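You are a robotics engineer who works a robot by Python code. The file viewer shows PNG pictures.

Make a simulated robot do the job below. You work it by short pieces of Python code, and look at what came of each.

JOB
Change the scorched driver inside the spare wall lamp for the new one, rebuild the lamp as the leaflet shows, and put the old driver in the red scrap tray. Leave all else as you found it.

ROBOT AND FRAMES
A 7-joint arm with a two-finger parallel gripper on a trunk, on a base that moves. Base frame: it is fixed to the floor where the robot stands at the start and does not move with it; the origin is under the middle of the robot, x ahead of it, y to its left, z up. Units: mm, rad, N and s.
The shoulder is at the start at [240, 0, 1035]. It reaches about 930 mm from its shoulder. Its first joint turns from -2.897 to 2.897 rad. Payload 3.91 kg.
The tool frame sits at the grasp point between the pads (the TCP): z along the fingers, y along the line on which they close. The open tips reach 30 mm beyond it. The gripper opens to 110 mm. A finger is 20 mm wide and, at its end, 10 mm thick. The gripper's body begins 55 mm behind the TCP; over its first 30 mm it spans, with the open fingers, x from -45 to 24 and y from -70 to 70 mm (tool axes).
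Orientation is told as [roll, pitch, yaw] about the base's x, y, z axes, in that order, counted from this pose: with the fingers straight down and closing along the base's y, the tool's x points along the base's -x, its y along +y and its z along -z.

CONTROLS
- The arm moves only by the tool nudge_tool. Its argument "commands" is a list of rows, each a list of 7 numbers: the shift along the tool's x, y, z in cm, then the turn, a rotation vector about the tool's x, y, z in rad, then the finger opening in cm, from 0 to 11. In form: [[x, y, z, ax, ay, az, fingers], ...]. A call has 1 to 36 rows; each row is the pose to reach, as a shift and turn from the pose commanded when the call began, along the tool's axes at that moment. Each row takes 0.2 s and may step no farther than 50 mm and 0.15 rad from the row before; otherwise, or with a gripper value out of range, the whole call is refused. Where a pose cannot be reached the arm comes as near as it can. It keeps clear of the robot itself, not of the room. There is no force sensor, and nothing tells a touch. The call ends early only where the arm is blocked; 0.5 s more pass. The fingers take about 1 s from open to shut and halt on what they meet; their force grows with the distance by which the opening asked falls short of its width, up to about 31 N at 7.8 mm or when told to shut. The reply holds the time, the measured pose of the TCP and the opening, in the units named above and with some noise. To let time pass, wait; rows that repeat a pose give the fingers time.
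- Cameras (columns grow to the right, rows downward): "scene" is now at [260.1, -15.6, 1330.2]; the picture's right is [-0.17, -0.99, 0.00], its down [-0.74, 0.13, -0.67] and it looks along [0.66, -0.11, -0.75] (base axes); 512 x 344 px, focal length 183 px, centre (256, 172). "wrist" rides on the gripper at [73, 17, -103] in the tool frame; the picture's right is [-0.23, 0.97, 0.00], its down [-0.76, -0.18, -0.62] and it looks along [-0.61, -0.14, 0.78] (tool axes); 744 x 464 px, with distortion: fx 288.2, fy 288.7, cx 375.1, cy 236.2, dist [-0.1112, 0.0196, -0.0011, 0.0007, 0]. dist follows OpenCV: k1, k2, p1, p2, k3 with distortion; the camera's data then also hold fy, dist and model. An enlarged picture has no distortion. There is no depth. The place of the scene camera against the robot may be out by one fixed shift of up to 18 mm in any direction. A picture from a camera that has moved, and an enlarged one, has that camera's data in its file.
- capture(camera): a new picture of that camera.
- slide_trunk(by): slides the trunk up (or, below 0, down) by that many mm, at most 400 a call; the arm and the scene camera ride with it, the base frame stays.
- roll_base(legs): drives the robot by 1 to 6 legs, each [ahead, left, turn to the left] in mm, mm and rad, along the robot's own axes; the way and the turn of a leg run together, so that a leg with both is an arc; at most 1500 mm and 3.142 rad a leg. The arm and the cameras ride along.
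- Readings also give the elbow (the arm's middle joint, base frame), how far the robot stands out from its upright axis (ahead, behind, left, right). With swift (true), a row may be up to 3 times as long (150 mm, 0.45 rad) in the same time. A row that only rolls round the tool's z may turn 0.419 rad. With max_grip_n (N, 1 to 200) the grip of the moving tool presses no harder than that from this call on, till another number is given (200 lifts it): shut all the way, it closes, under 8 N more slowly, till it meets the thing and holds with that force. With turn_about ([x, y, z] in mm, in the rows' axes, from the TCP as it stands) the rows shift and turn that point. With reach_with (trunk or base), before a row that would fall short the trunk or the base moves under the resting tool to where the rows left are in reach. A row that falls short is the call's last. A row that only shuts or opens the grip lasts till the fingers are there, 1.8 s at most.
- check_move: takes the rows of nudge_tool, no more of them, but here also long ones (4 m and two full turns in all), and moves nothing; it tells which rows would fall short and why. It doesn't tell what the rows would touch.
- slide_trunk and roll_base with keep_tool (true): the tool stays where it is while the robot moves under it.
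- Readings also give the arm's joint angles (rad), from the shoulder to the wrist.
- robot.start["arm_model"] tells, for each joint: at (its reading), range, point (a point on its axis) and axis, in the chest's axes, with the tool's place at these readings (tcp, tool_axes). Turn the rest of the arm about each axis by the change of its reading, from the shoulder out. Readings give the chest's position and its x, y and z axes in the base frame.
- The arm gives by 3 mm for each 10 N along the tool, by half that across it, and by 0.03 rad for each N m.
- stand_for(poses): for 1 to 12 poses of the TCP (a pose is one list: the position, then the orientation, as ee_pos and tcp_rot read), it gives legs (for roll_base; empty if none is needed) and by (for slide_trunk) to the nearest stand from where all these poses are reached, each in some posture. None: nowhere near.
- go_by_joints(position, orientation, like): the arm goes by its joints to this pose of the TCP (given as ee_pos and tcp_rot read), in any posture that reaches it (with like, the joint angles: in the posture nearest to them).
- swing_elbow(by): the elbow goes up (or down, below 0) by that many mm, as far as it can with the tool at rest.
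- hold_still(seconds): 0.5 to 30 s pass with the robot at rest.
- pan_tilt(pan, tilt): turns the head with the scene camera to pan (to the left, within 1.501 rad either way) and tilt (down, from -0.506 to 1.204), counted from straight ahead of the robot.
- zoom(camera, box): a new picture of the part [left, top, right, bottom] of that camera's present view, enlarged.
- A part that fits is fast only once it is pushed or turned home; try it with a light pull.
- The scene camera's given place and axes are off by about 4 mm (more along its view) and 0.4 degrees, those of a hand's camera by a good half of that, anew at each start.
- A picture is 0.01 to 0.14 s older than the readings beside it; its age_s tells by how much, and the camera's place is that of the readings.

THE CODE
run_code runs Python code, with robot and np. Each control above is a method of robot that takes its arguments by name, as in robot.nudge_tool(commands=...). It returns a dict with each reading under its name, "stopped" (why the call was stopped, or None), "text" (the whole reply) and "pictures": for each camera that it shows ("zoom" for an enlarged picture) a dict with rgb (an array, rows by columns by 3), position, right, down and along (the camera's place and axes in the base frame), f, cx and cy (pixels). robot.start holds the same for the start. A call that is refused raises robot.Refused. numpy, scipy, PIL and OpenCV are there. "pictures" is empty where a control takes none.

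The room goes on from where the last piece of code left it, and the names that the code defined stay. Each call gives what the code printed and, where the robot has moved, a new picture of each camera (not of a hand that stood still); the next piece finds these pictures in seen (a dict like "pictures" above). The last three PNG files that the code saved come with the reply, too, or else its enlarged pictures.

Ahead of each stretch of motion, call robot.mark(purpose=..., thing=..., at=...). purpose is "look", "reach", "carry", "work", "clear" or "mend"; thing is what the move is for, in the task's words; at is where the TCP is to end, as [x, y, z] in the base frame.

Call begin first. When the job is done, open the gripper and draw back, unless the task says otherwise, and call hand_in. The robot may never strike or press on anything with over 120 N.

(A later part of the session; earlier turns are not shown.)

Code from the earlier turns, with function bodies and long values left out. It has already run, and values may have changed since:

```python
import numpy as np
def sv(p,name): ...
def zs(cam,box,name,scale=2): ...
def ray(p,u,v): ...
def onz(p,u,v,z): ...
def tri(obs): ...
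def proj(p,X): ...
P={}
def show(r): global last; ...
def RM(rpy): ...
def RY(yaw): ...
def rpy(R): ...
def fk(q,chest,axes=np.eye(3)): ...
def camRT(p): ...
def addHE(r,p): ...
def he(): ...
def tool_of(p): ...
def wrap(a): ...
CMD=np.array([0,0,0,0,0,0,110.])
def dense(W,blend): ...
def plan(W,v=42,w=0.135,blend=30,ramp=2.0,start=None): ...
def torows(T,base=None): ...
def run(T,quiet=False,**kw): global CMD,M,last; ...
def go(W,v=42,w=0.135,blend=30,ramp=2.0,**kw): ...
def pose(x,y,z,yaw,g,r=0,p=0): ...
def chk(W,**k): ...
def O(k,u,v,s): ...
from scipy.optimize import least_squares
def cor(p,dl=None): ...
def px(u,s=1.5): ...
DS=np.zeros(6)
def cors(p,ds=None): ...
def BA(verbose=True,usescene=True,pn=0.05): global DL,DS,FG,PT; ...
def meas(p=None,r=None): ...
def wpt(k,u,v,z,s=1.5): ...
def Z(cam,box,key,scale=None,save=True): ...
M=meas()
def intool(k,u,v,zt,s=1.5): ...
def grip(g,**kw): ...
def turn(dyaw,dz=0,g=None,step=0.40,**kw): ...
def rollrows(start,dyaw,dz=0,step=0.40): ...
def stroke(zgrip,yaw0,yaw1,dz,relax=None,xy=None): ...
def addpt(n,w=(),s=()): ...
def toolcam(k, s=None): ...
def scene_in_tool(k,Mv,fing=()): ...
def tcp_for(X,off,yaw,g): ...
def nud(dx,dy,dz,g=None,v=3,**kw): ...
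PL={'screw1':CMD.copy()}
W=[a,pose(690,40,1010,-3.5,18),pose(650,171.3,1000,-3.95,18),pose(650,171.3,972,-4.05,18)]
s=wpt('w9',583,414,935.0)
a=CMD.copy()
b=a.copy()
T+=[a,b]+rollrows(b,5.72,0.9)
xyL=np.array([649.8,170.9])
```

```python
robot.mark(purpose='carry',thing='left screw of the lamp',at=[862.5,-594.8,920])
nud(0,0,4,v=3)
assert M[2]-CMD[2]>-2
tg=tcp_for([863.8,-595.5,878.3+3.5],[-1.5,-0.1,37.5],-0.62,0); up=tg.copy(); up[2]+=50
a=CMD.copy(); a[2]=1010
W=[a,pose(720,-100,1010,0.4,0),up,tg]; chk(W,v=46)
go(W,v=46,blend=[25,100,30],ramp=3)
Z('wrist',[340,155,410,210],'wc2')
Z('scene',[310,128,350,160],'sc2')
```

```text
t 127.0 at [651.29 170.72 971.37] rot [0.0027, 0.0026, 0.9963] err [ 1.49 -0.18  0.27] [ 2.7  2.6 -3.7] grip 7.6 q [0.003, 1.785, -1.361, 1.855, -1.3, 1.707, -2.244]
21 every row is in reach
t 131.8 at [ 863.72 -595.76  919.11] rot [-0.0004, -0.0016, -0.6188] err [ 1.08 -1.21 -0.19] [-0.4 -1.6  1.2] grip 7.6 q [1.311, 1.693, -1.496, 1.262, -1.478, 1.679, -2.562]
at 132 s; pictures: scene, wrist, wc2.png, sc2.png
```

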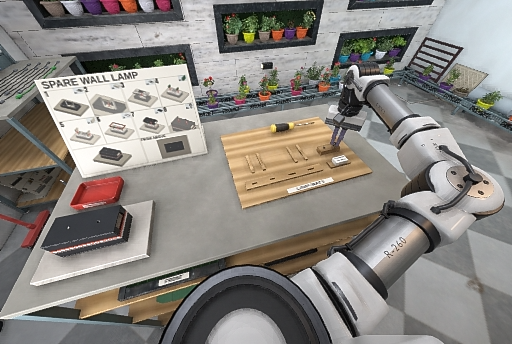

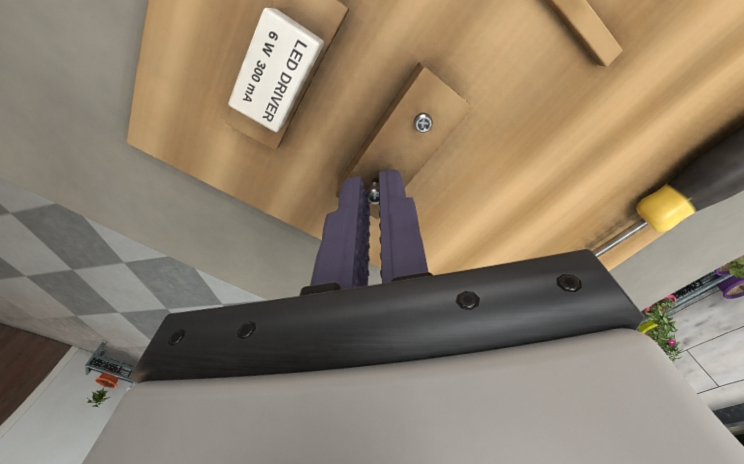

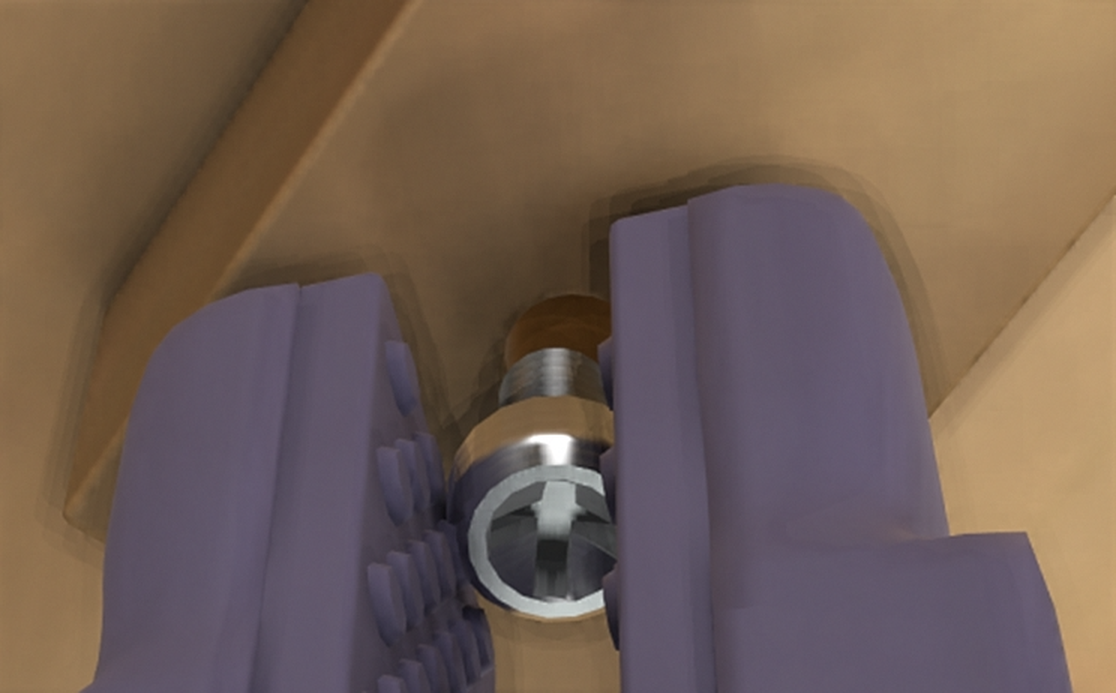

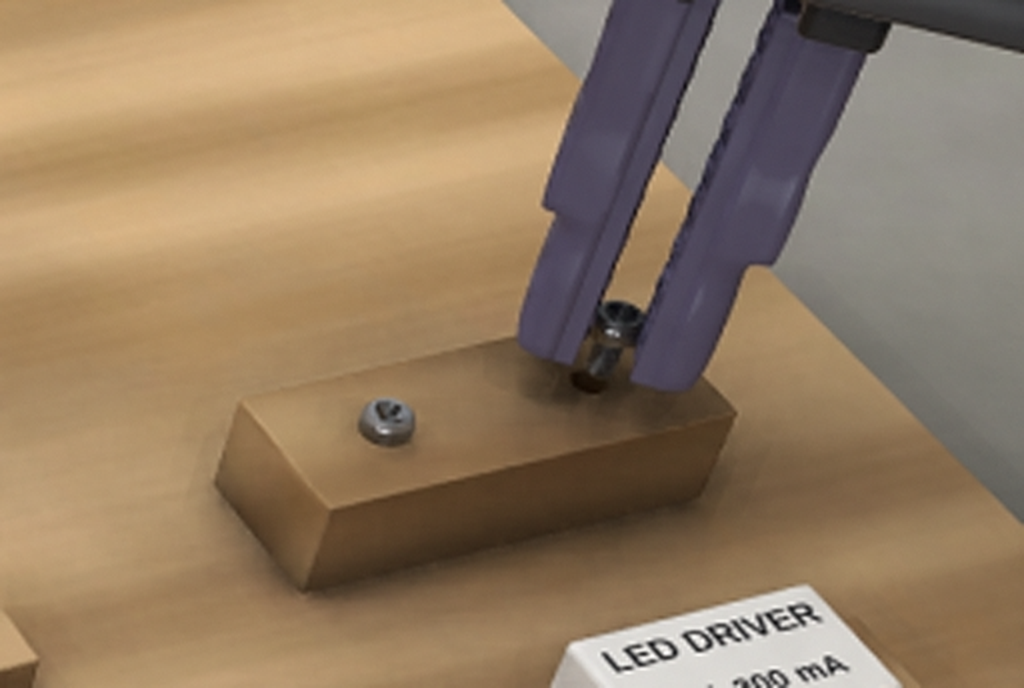

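```python
h=intool('wc2',573,354,M[2]-878.4); tp=intool('wc2',555,394,37.6); print(h,tp)
d=h-tp
nud(d[0]*0.8,d[1]*0.9,-2.0)
Z('wrist',[340,155,410,210],'wc3')
```

```text
[-0.84  0.69 40.71] [-0.94 -0.14 37.6 ]
t 132.3 at [ 862.94 -594.3   916.84] rot [0.0001, -0.0001, -0.6187] err [-0.07 -0.41 -0.46] [ 0.1 -0.1  1.3] grip 7.6 q [1.311, 1.689, -1.496, 1.265, -1.48, 1.677, -2.559]
at 132 s; pictures: scene, wrist, wc3.png
```

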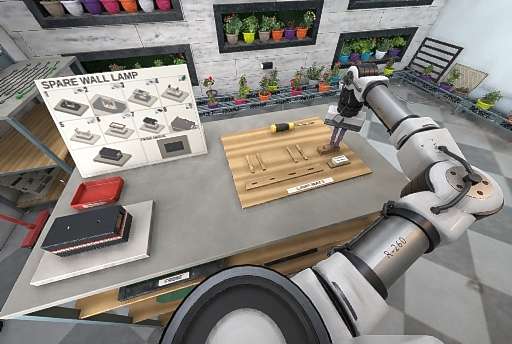

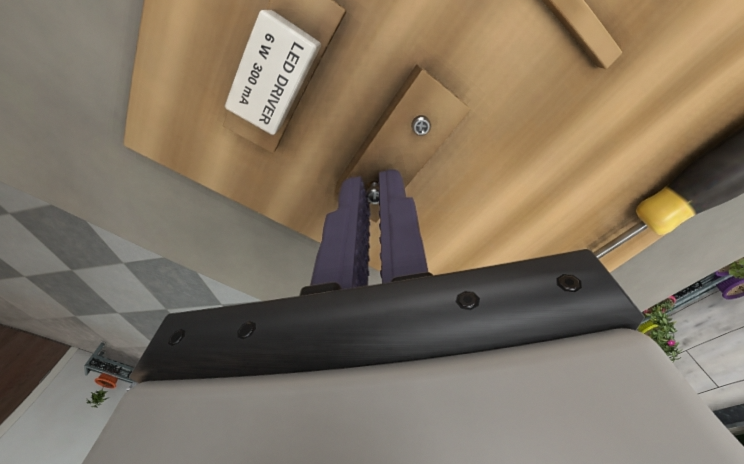

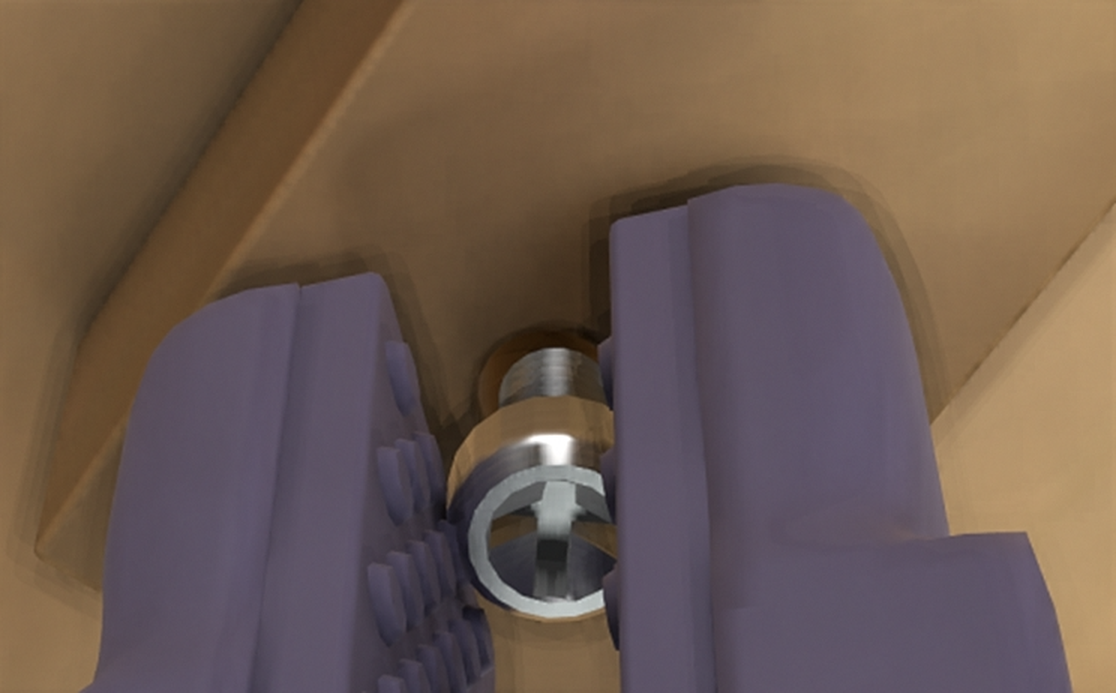

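```python
a=CMD.copy(); a[:3]+=RY(CMD[5])@np.array([0,-.3,0.]); b=a.copy(); b[2]=909.9
run([a]+list(plan([b],v=2.5,ramp=0,start=a)))
Z('wrist',[340,155,410,210],'wc3')
Z('scene',[35,190,145,270],'s6')
```

```text
t 133.5 at [ 863.6  -593.59  909.79] rot [0.0025, -0.0012, -0.6184] err [ 0.77  0.55 -0.11] [ 2.5 -1.2  1.6] grip 7.6 q [1.312, 1.681, -1.503, 1.271, -1.485, 1.667, -2.557]
at 134 s; pictures: scene, wrist, wc3.png, s6.png
```

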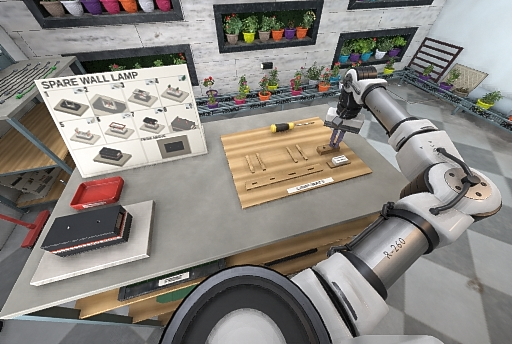

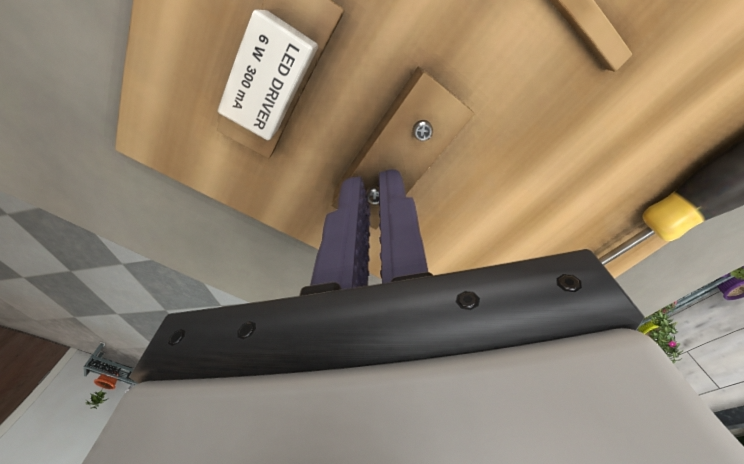

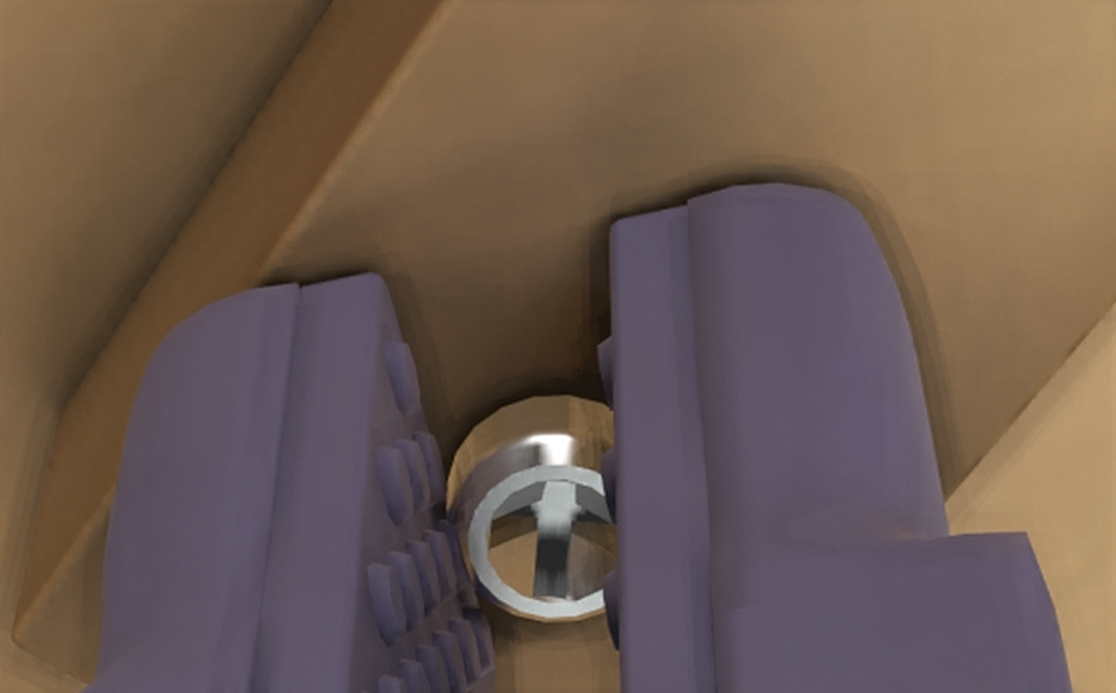

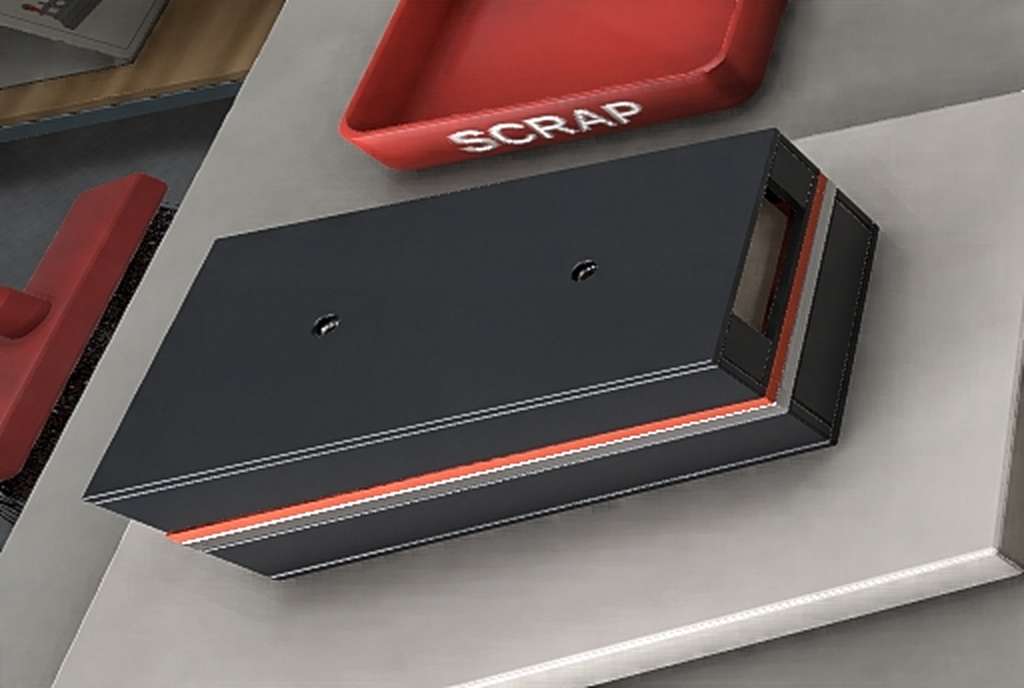

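```python
def spt(k,u,v,z,s=2): return onz(cors(P[k]),px(u,s),px(v,s),z)
cs=[spt('s6',*uv,930.7) for uv in [(84,498),(717,361),(777,128),(216,240)]]; print(np.array(cs),np.mean(cs,0))
o4=[spt('s4',*uv,930.7) for uv in [(73,506),(707,359),(766,127),(203,245)]]; print(np.array(o4))
def zon(p,u,v,xy,s):
    o,d=ray(p,px(u,s),px(v,s)); t=((np.array(xy[:2])-o[:2])@d[:2])/(d[:2]@d[:2]); return o[2]+t*d[2]
print([round(zon(cors(P['s6']),*uv,cs[1],2),1) for uv in [(717,361),(771,395),(778,402),(790,413),(836,445)]])
PL['screw2']=CMD.copy()
robot.mark(purpose='clear',thing='left screw of the lamp',at=[863,-594,950])
grip(18,quiet=True)
c=np.mean(cs,0); e=cs[0]+cs[3]-cs[1]-cs[2]; yl=np.arctan2(-e[0],e[1]); print(yl)
a=CMD.copy(); a[2]+=50
W=[a,pose(c[0]+30,c[1]-100,1020,yl-np.pi/2+.1,92),pose(c[0],c[1],990,yl-np.pi/2,92)]
robot.mark(purpose='reach',thing='cover of the lamp',at=[float(c[0]),float(c[1]),943])
go(W,v=46,blend=[25,60],ramp=2.5)
Z('wrist',[230,0,520,260],'w10')
```

```text
[[612.48 207.28 930.7 ]
 [622.41  64.29 930.7 ]
 [694.8   70.45 930.7 ]
 [684.27 212.82 930.7 ]] [653.49 138.71 930.7 ]
[[610.69 208.29 930.7 ]
 [623.32  66.64 930.7 ]
 [695.51  73.28 930.7 ]
 [683.05 215.   930.7 ]]
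[np.float64(930.7), np.float64(906.8), np.float64(902.8), np.float64(896.1), np.float64(872.3)]
0.07157360996500477
t 139.0 at [653.85 138.61 988.69] rot [0.0019, 0.002, -1.4974] err [ 0.36 -0.1  -1.31] [1.9 2.  1.9] grip 92.1 q [0.119, 1.909, -1.375, 1.923, -1.189, 1.627, 0.204]
at 139 s; pictures: scene, wrist, w10.png
```

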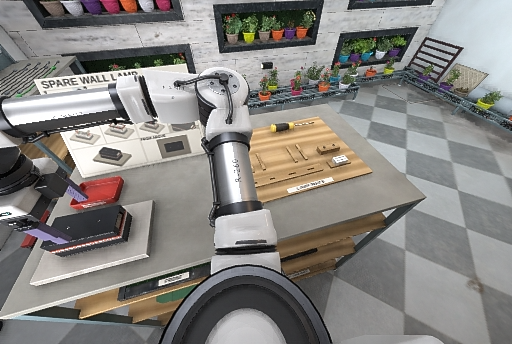

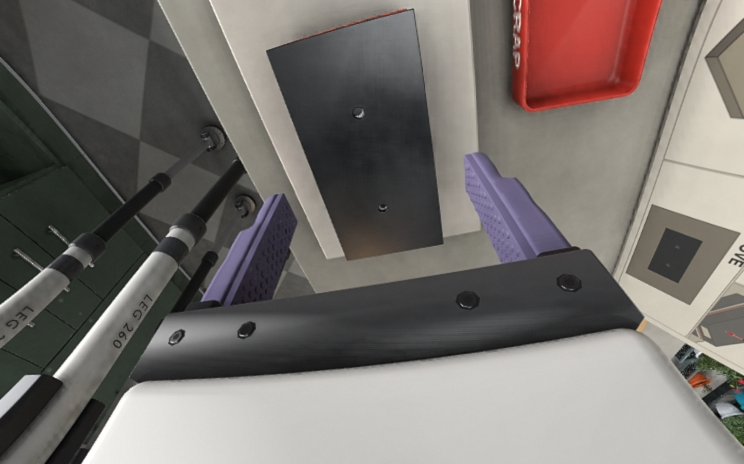

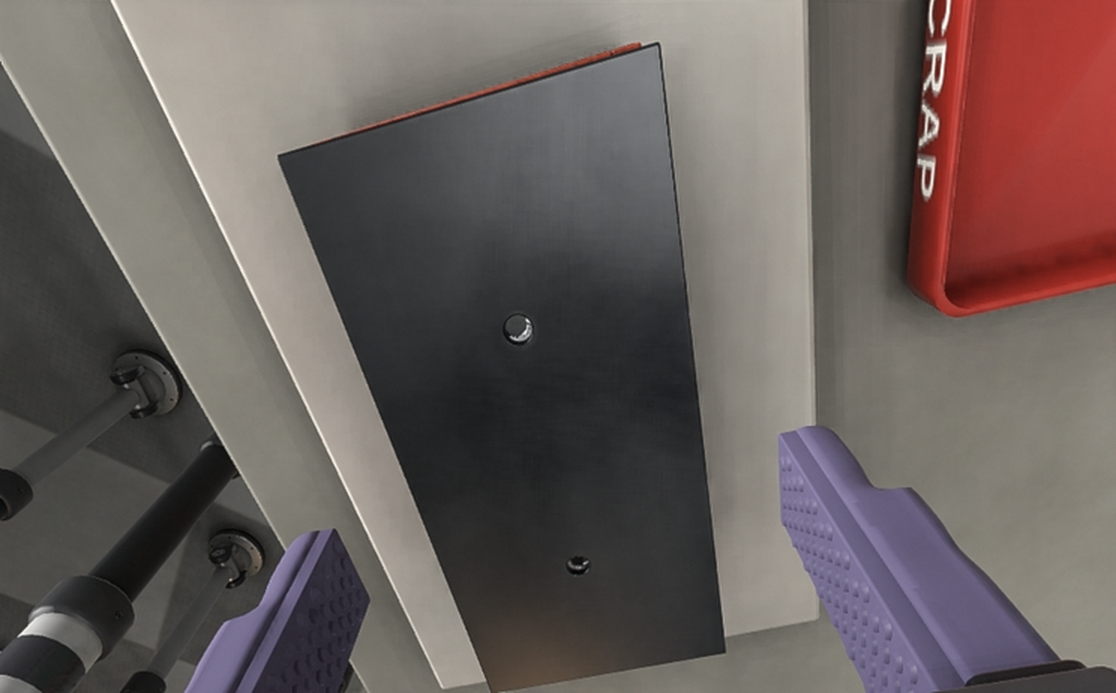

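```python
def rect(pts):
    """pts: NL,NR,FR,FL -> centre, yaw of the short axis, length, width"""
    p=np.array(pts); e=(p[0]+p[3]-p[1]-p[2])/2; f=(p[2]+p[3]-p[0]-p[1])/2
    L=np.linalg.norm(e[:2]);Wd=np.linalg.norm(f[:2]); y=(np.arctan2(-e[0],e[1])*L*L+np.arctan2(f[1],f[0])*Wd*Wd)/(L*L+Wd*Wd)
    return p.mean(0),y,L,Wd
cs=[wpt('w10',*uv,930.7) for uv in [(278,156),(491,692),(726,653),(660,43)]]
c,yl,L,Wd=rect(cs); print(c,yl,L,Wd, wpt('w10',517,329,930.7),wpt('w10',578,565,930.7))
t=pose(c[0]-.2,c[1],943.5,yl-np.pi/2,86)
go([t],v=25,quiet=True); grip(0)
Z('wrist',[230,0,520,280],'cov0')
PL['cover0']=CMD.copy()
```

```text
[652.78 141.06 930.7 ] 0.07251504385874208 142.3789626108199 72.73059003880103 [650.12 172.01 930.7 ] [654.93 110.01 930.7 ]
t 141.4 at [652.65 139.66 943.1 ] rot [-0.0002, 0.0001, -1.4952] err [ 0.07 -1.4  -0.4 ] [-0.2  0.1  3. ] grip 72.7 q [0.112, 1.859, -1.457, 1.967, -1.262, 1.562, 0.223]
at 141 s; pictures: scene, wrist, cov0.png
```

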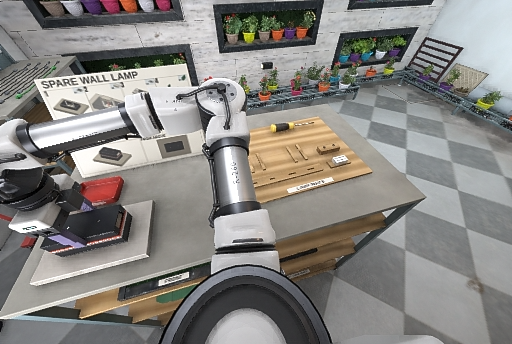

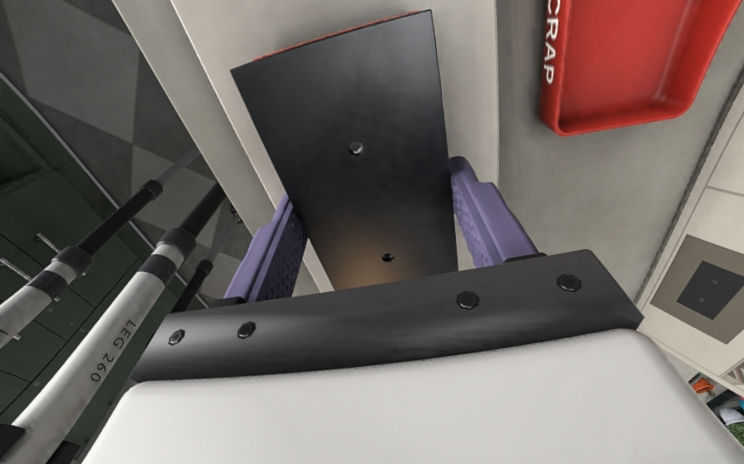

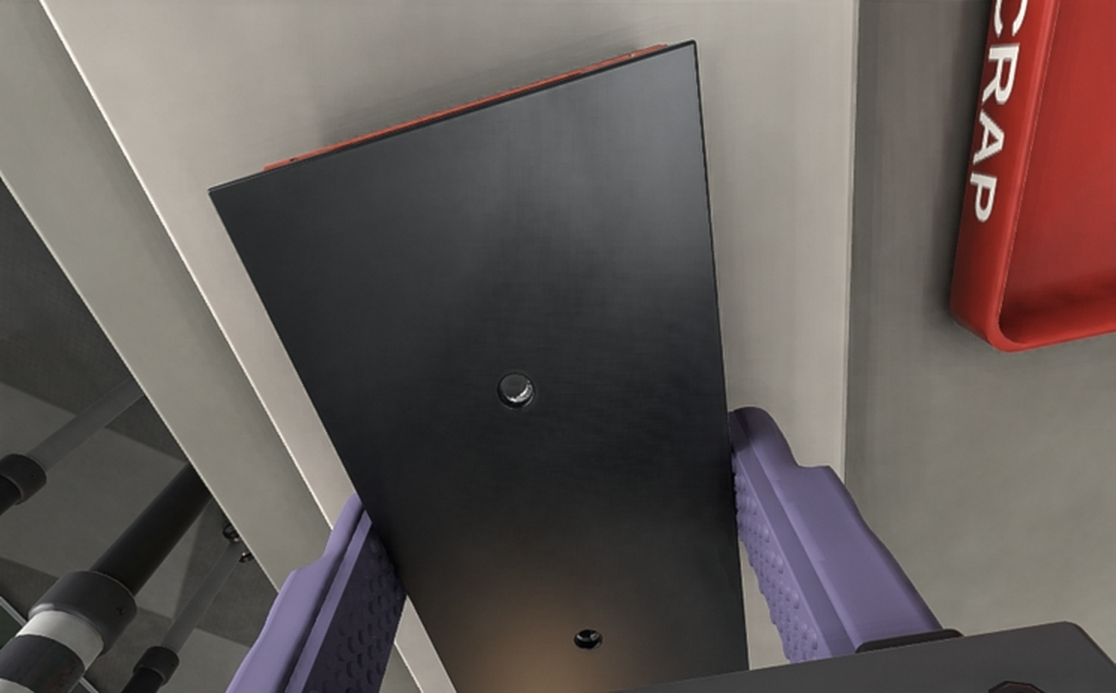

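```python
robot.mark(purpose='carry',thing='cover of the lamp',at=[700,-110,890])
t=CMD.copy(); t[2]+=42; go([t],v=12,ramp=2.5)
Z('wrist',[230,0,520,280],'cov1')
Z('scene',[35,190,145,270],'a')
```

```text
t 142.9 at [653.51 140.52 985.95] rot [0.0004, 0.0014, -1.4959] err [ 0.94 -0.55  0.45] [0.4 1.4 2.4] grip 72.7 q [0.112, 1.909, -1.386, 1.92, -1.19, 1.62, 0.202]
at 143 s; pictures: scene, wrist, cov1.png, a.png
```

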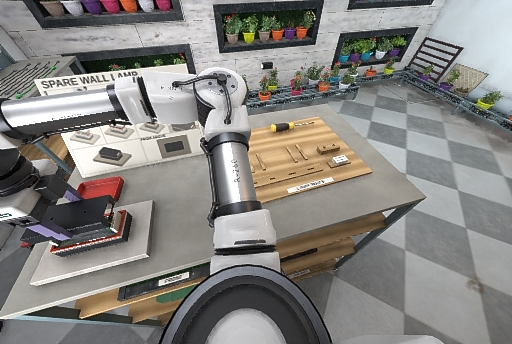

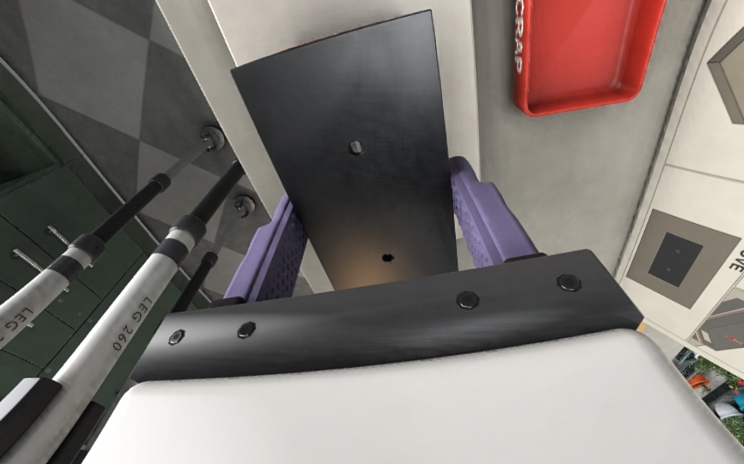

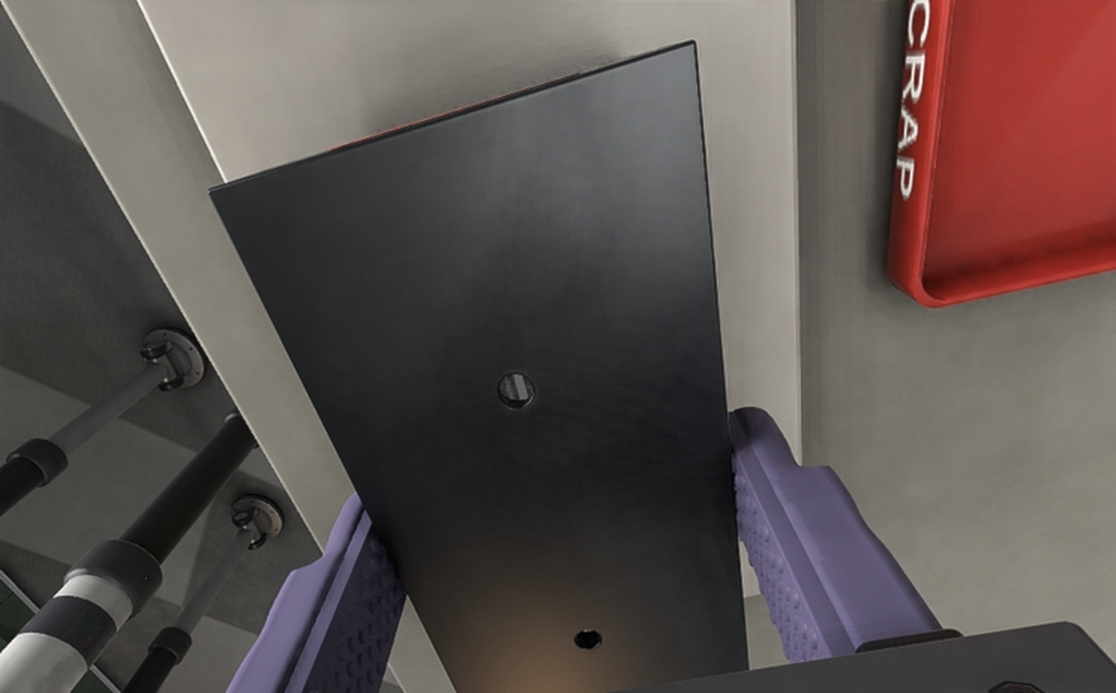

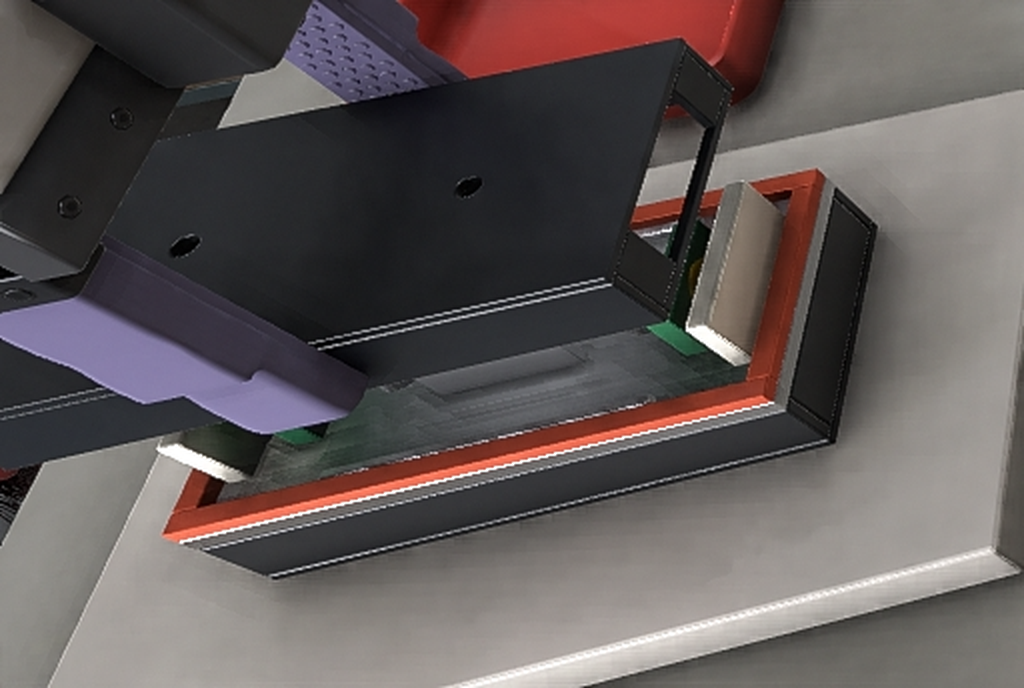

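```python
yc=CMD[5]
W=[pose(690,20,992,yc,0),pose(712,-100,975,yc,0),pose(712,-100,896,yc,0)]
T=list(plan(W,v=42,blend=[50,40],ramp=2.5)); T+=list(plan([pose(712,-100,888.3,yc,0)],v=4,ramp=0,start=T[-1]))
robot.mark(purpose='carry',thing='cover of the lamp',at=[712,-100,888.3])
run(T)
Z('scene',[35,190,145,270],'s7')
Z('scene',[140,160,230,230],'a')
Z('wrist',[230,0,520,280],'cov2')
```

```text
t 145.6 at [712.96 -99.6  889.13] rot [-0.0003, -0.0008, -1.4964] err [0.96 0.4  0.83] [-0.3 -0.8  1.9] grip 72.7 q [0.841, 1.648, -1.41, 2.311, -1.405, 1.637, -0.166]
at 146 s; pictures: scene, wrist, s7.png, a.png, cov2.png
```

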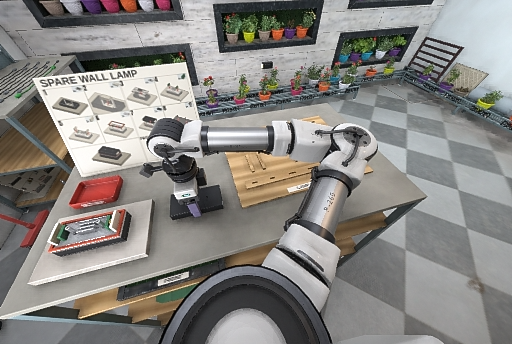

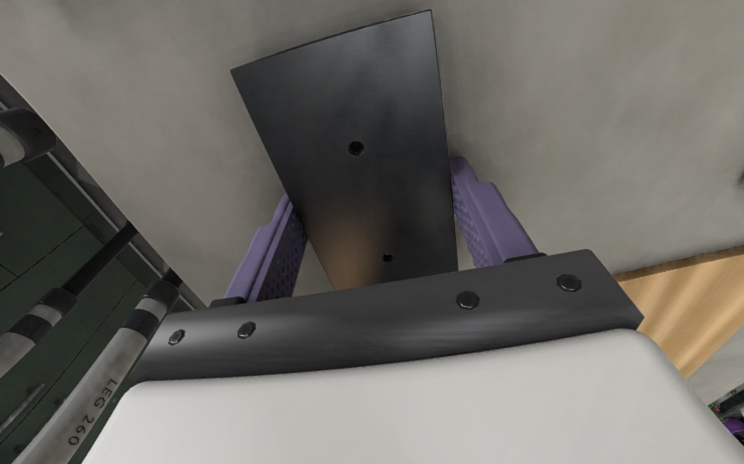

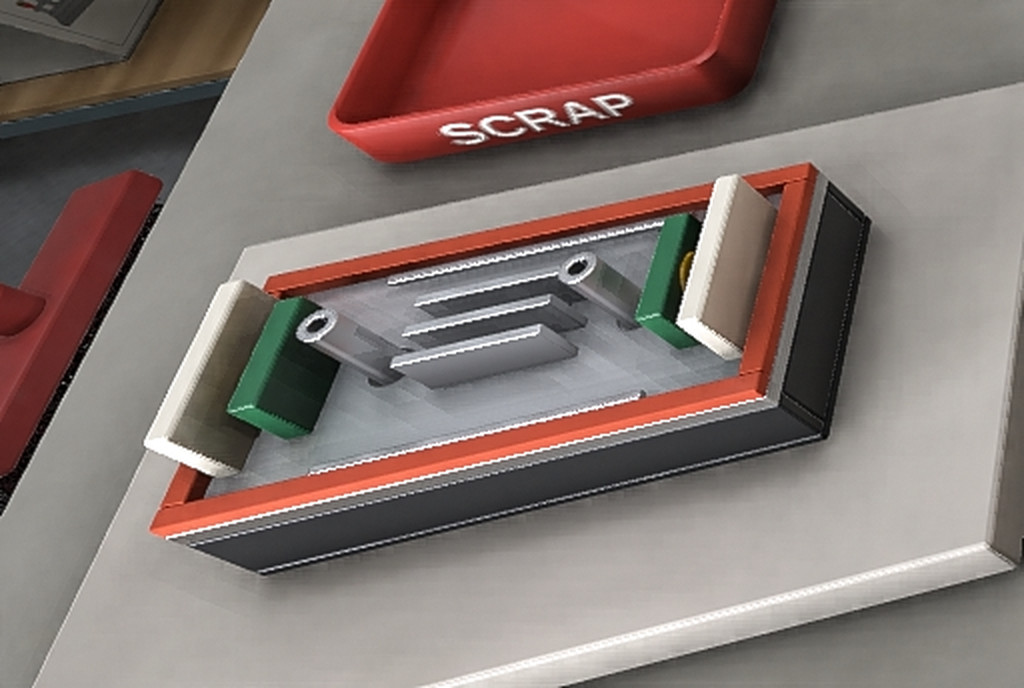

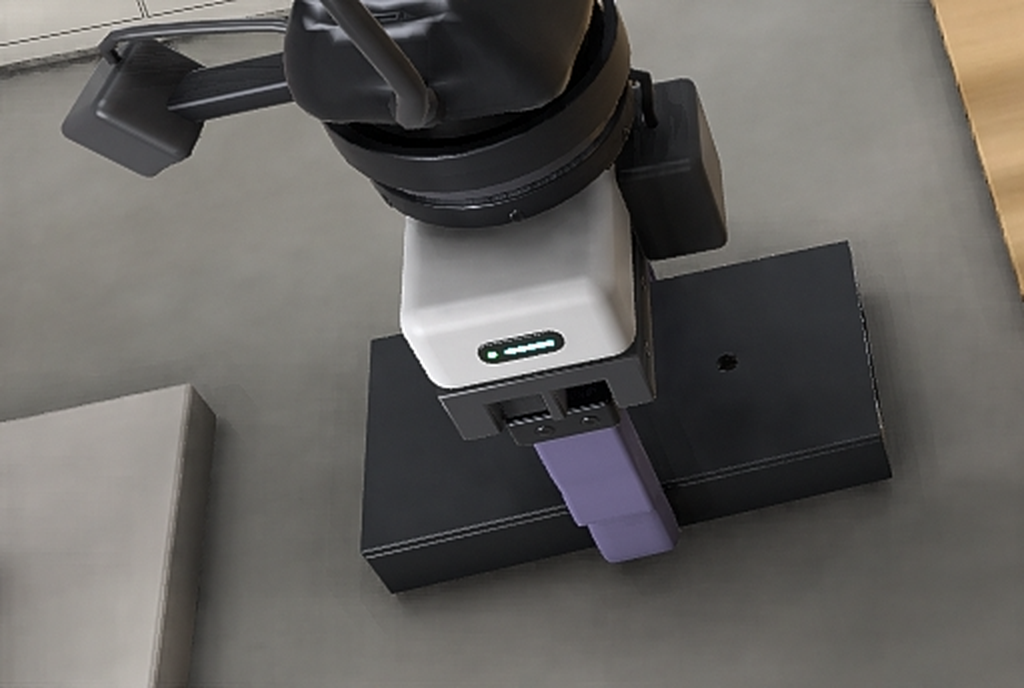

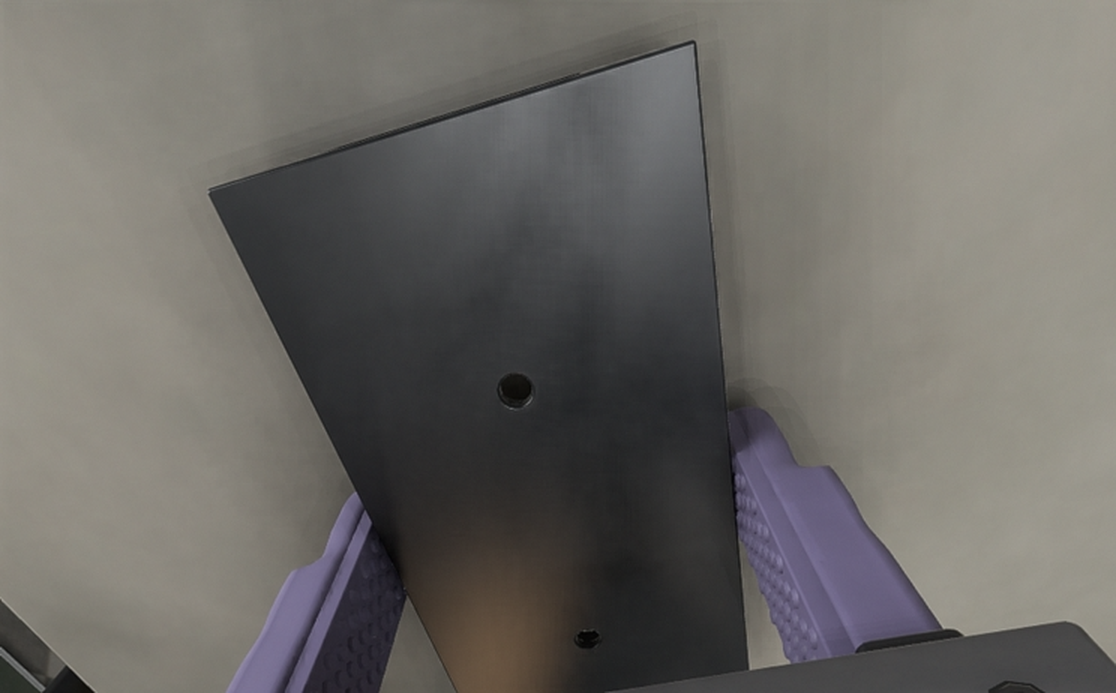

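```python
PL['cover']=CMD.copy()
robot.mark(purpose='clear',thing='cover of the lamp',at=[712,-100,950])
grip(86,quiet=True)
W=[pose(712,-100,965,yc,86),pose(660,100,995,yc,86),pose(652.6,141,975,yc,86)]
robot.mark(purpose='reach',thing='gasket of the lamp',at=[652.6,141,934])
go(W,v=44,blend=[30,30],ramp=2.5)
Z('wrist',[240,10,500,270],'g0')
Z('wrist',[275,25,425,140],'g1')
Z('wrist',[300,130,450,260],'g2')
```

```text
t 148.8 at [651.92 141.86 975.35] rot [-0.0001, -0.0013, -1.4948] err [-0.68  0.86  0.35] [-0.1 -1.3  3.5] grip 86.7 q [0.108, 1.904, -1.396, 1.923, -1.197, 1.613, 0.206]
at 149 s; pictures: scene, wrist, g0.png, g1.png, g2.png
```

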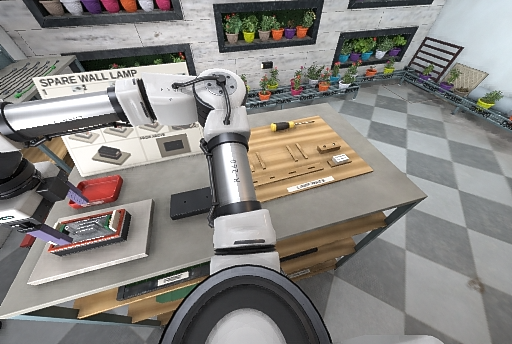

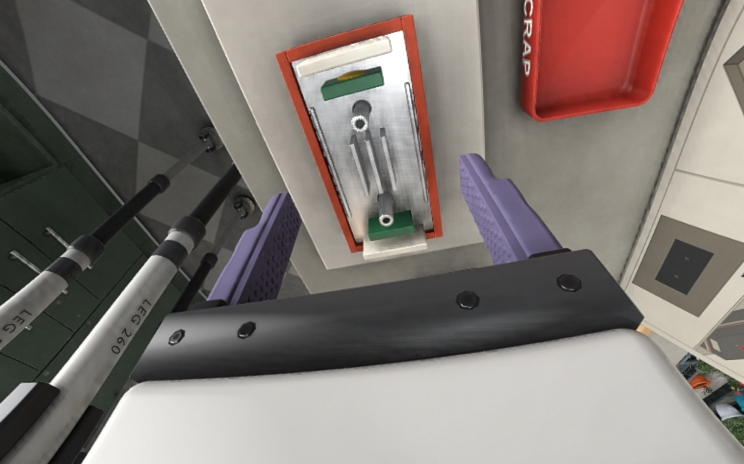

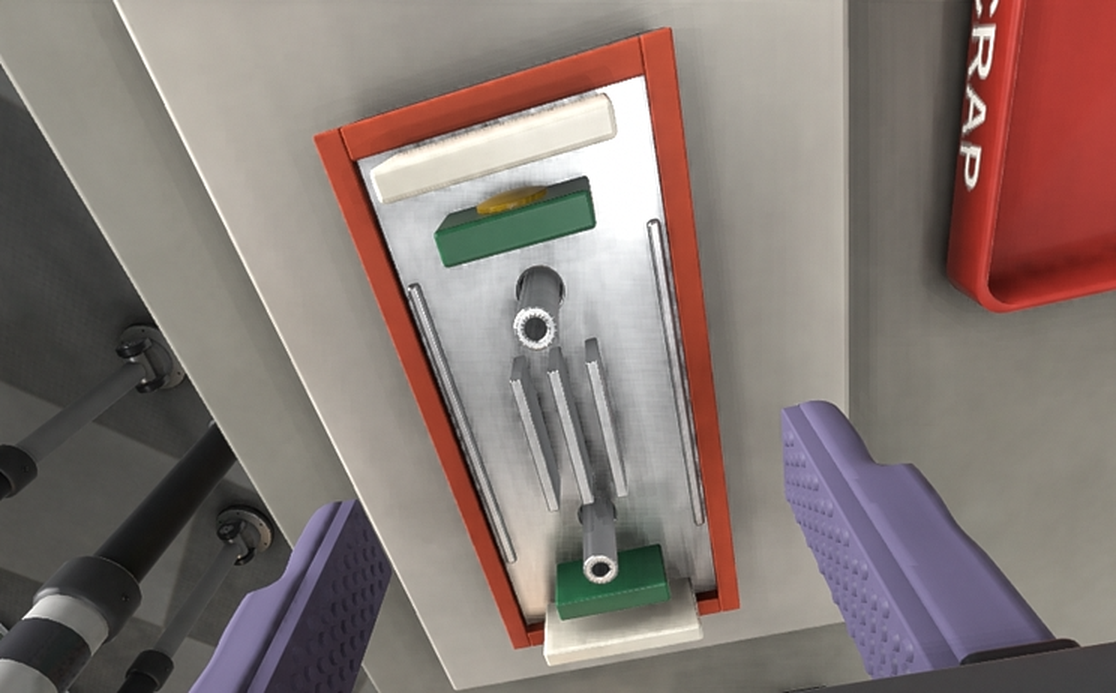

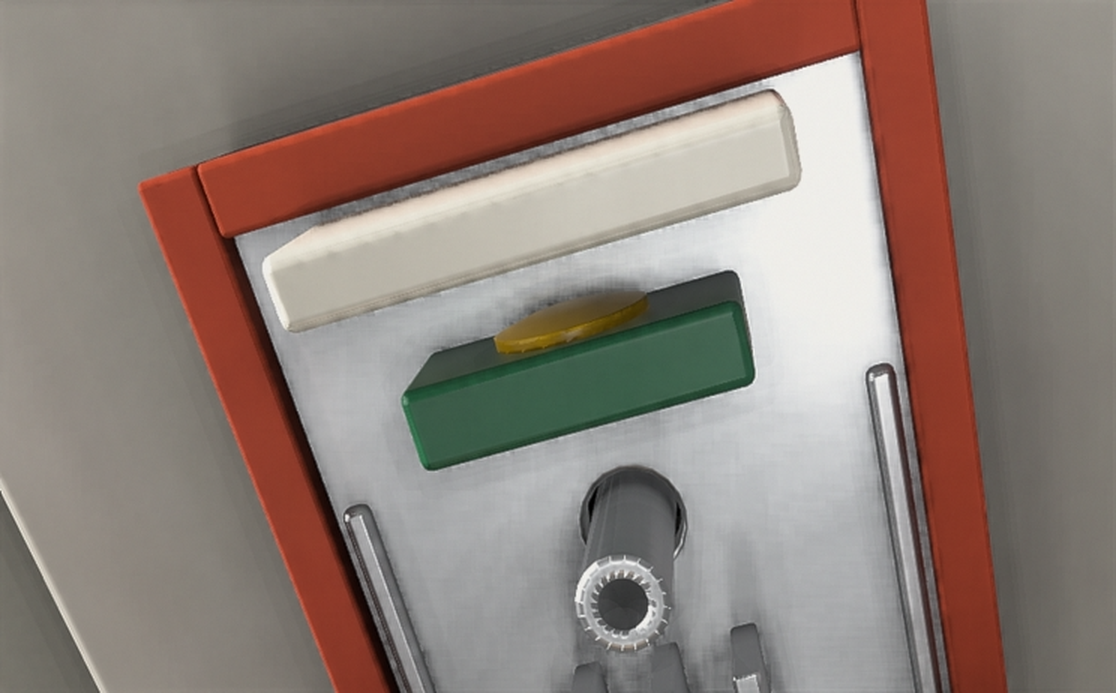

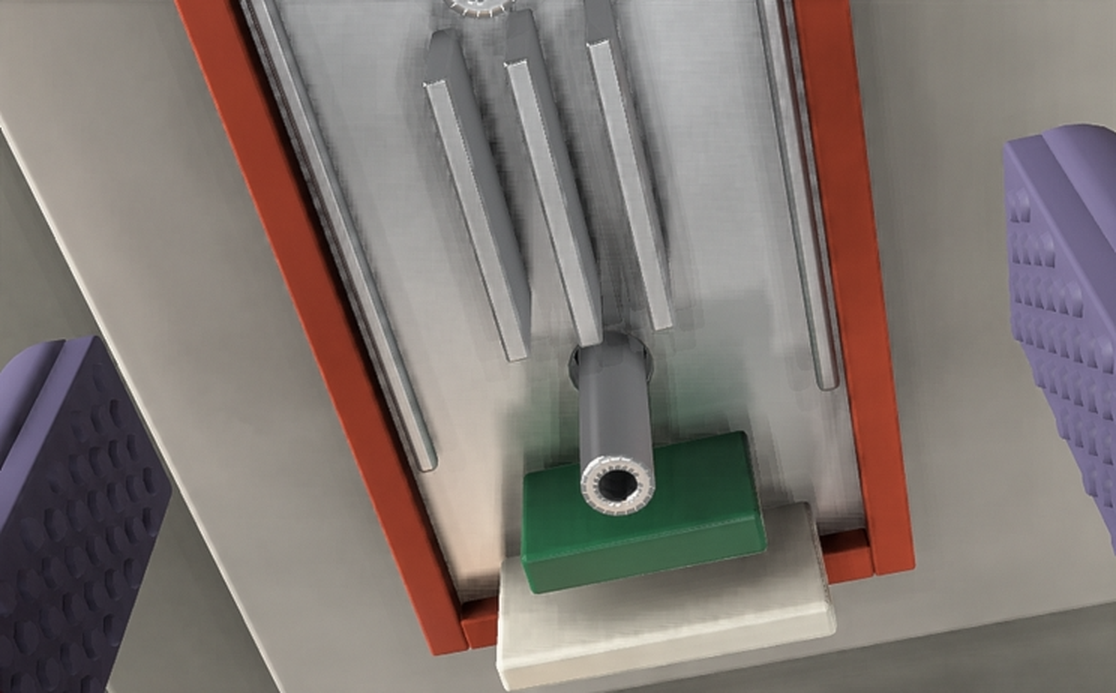

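```python
Z('scene',[45,195,135,255],'s8')
gk=[('g1',139,184),('g2',433,656),('g2',916,569),('g0',671,28)]
for z in (905,906,907,908):
    print(z,rect([wpt(*o,z) for o in gk]))
for z in (926,927,928,929):
    a=wpt('g1',622,604,z);b=wpt('g2',618,485,z); print(z,a,b,np.linalg.norm(a-b))
for z in (902,903,904):
    a=wpt('g1',633,520,z);b=wpt('g2',611,366,z); print(z,a,b,np.linalg.norm(a-b))
```

```text
905 (array([651.78, 141.03, 905.  ]), np.float64(0.08464630958493508), np.float64(143.6324087825182), np.float64(73.15657686691193))
906 (array([651.85, 141.47, 906.  ]), np.float64(0.08464630958493437), np.float64(142.7958510946751), np.float64(72.73049129671892))
907 (array([651.92, 141.91, 907.  ]), np.float64(0.08464630958493426), np.float64(141.95929340683202), np.float64(72.30440572652586))
908 (array([651.99, 142.34, 908.  ]), np.float64(0.08464630958493441), np.float64(141.12273571898896), np.float64(71.87832015633296))
926 [648.86 171.56 926.  ] [654.63 108.85 926.  ] 62.974635925097495
927 [648.96 171.85 927.  ] [654.69 109.56 927.  ] 62.55674005944459
928 [649.06 172.15 928.  ] [654.75 110.27 928.  ] 62.138844193791634
929 [649.16 172.44 929.  ] [654.81 110.98 929.  ] 61.72094832813873
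902 [649.24 172.9  902.  ] [654.71 111.3  902.  ] 61.84251686900441
903 [649.33 173.14 903.  ] [654.76 111.9  903.  ] 61.48851320169089
904 [649.41 173.39 904.  ] [654.81 112.49 904.  ] 61.1345095343774
at 149 s; pictures: s8.png
```

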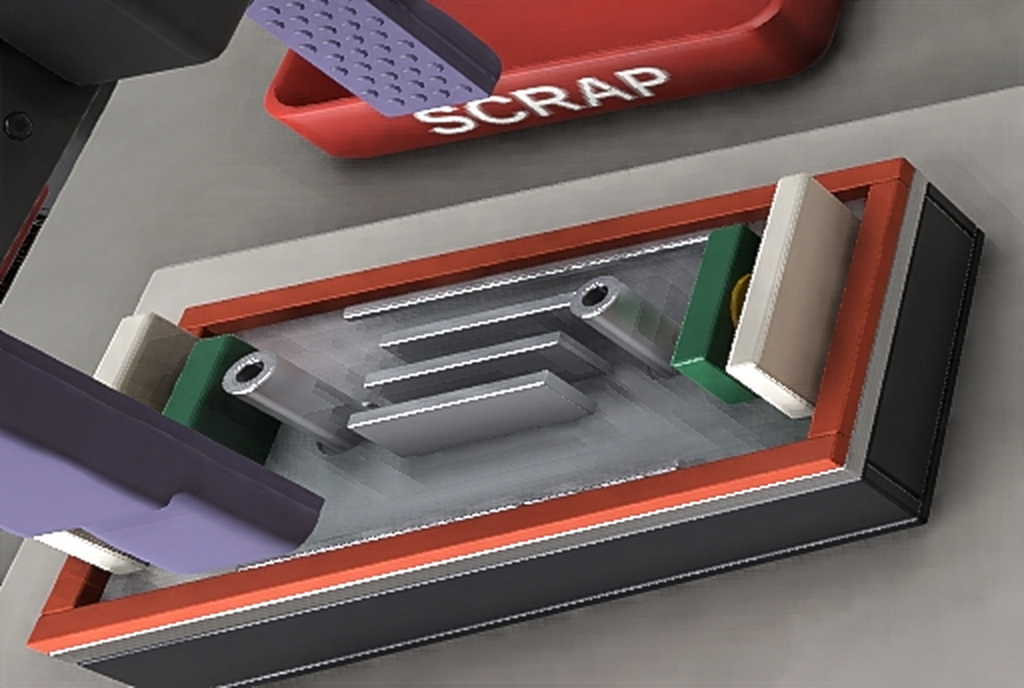

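```python
def wcam(k):
    p=cor(P[k]); p['position']=p['position']+P[k].get('shift',0); return p
def anchor(k,pts,s=2,verbose=True):
    """scene picture k with a small pose correction fitted to known points [(X,u,v)]"""
    def res(d):
        q=cors(P[k],DS+d); return np.r_[np.concatenate([(proj(q,X)-[px(u,s),px(v,s)])/q['f']/0.001 for X,u,v in pts]),d[:3]/1.5,d[3:]/.003]
    o=least_squares(res,np.zeros(6),x_scale=[1,1,1,.002,.002,.002])
    if verbose: print('anchor',o.x[:3],o.x[3:]*1e3,np.abs(o.fun[:-6]).max().round(2))
    return cors(P[k],DS+o.x)
G=[wpt(*o,906.4) for o in gk]
pL=wpt('g1',622,604,928.3);pR=wpt('g2',618,485,928.3)
q=anchor('s8',[(G[0],27,641),(G[1],836,455),(G[2],903,158),(G[3],185,311),(pL,246,374),(pR,593,297)])
def T2(a,k,b): 
    X,e=tri([(q,px(a[0],2),px(a[1],2)),(wcam(k),px(b[0]),px(b[1]))]); return X.round(1),e[0]
LC,LY,_,_=rect(G)
def loc(X): 
    d=np.array(X)-LC; return np.array([d[0]*np.cos(LY)+d[1]*np.sin(LY),-d[0]*np.sin(LY)+d[1]*np.cos(LY),X[2]]).round(1)
for n,(a,k,b) in {'dif ni':((727,372),'g2',(497,669)),'dif no':((752,363),'g2',(508,691)),'dif fo':((807,174),'g2',(836,632)),'dif fi':((779,178),'g2',(833,608)),
 'brd ni':((672,365),'g2',(524,564)),'brd no':((695,358),'g2',(535,594)),'brd fi':((710,232),'g2',(762,517)),'brd fo':((743,224),'g2',(766,551)),
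 'fin R':((547,374),'g2',(517,360)),'fin L':((350,424),'g2',(435,83)),'postL':((246,374),'g1',(622,604)),'postR':((593,297),'g2',(618,485))}.items():
    X,e=T2(a,k,b); print(n,X,loc(X),e)
print(LC,LY)
```

```text
anchor [-0.95  1.22  0.25] [-2.16 -0.65  1.4 ] 2.82
dif ni [634.3  80.5 925.2] [-22.7 -59.4 925.2] 0.2
dif no [635.3  76.2 925.3] [-22.1 -63.8 925.3] 0.02
dif fo [680.1  79.7 924.5] [ 22.9 -64.1 924.5] 0.19
dif fi [679.7  84.8 925.3] [ 22.9 -59.  925.3] 0.3
brd ni [640.3  95.  921.4] [-15.5 -45.5 921.4] 0.28
brd no [640.9  90.3 922.1] [-15.3 -50.2 922.1] 0.45
brd fi [671.5  98.1 921.3] [ 15.9 -45.  921.3] 0.51
brd fo [672.  92. 921.] [ 15.8 -51.2 921. ] 0.11
fin R [644.6 122.9 917.5] [ -8.8 -18.1 917.5] 0.33
fin L [641.1 158.2 917. ] [ -9.3  17.4 917. ] 0.27
postL [648.9 172.5 928.8] [ -0.4  31.  928.8] 0.24
postR [654.6 110.8 928.5] [  0.1 -31.  928.5] 0.18
[651.88 141.64 906.4 ] 0.08464630958493469
at 149 s; pictures: none, as the robot has not moved
```

```python
yc=LY-np.pi/2
t=pose(LC[0]+.2,LC[1],933.4,yc,82)
go([t],v=18,ramp=2)
Z('wrist',[230,0,500,290],'g3')
Z('scene',[45,195,135,255],'s9')
```

```text
t 150.3 at [653.2  141.82 934.15] rot [-0.0008, -0.0021, -1.4866] err [1.12 0.18 0.75] [-0.8 -2.1 -0.4] grip 82.7 q [0.106, 1.859, -1.468, 1.965, -1.265, 1.553, 0.215]
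at 150 s; pictures: scene, wrist, g3.png, s9.png
```

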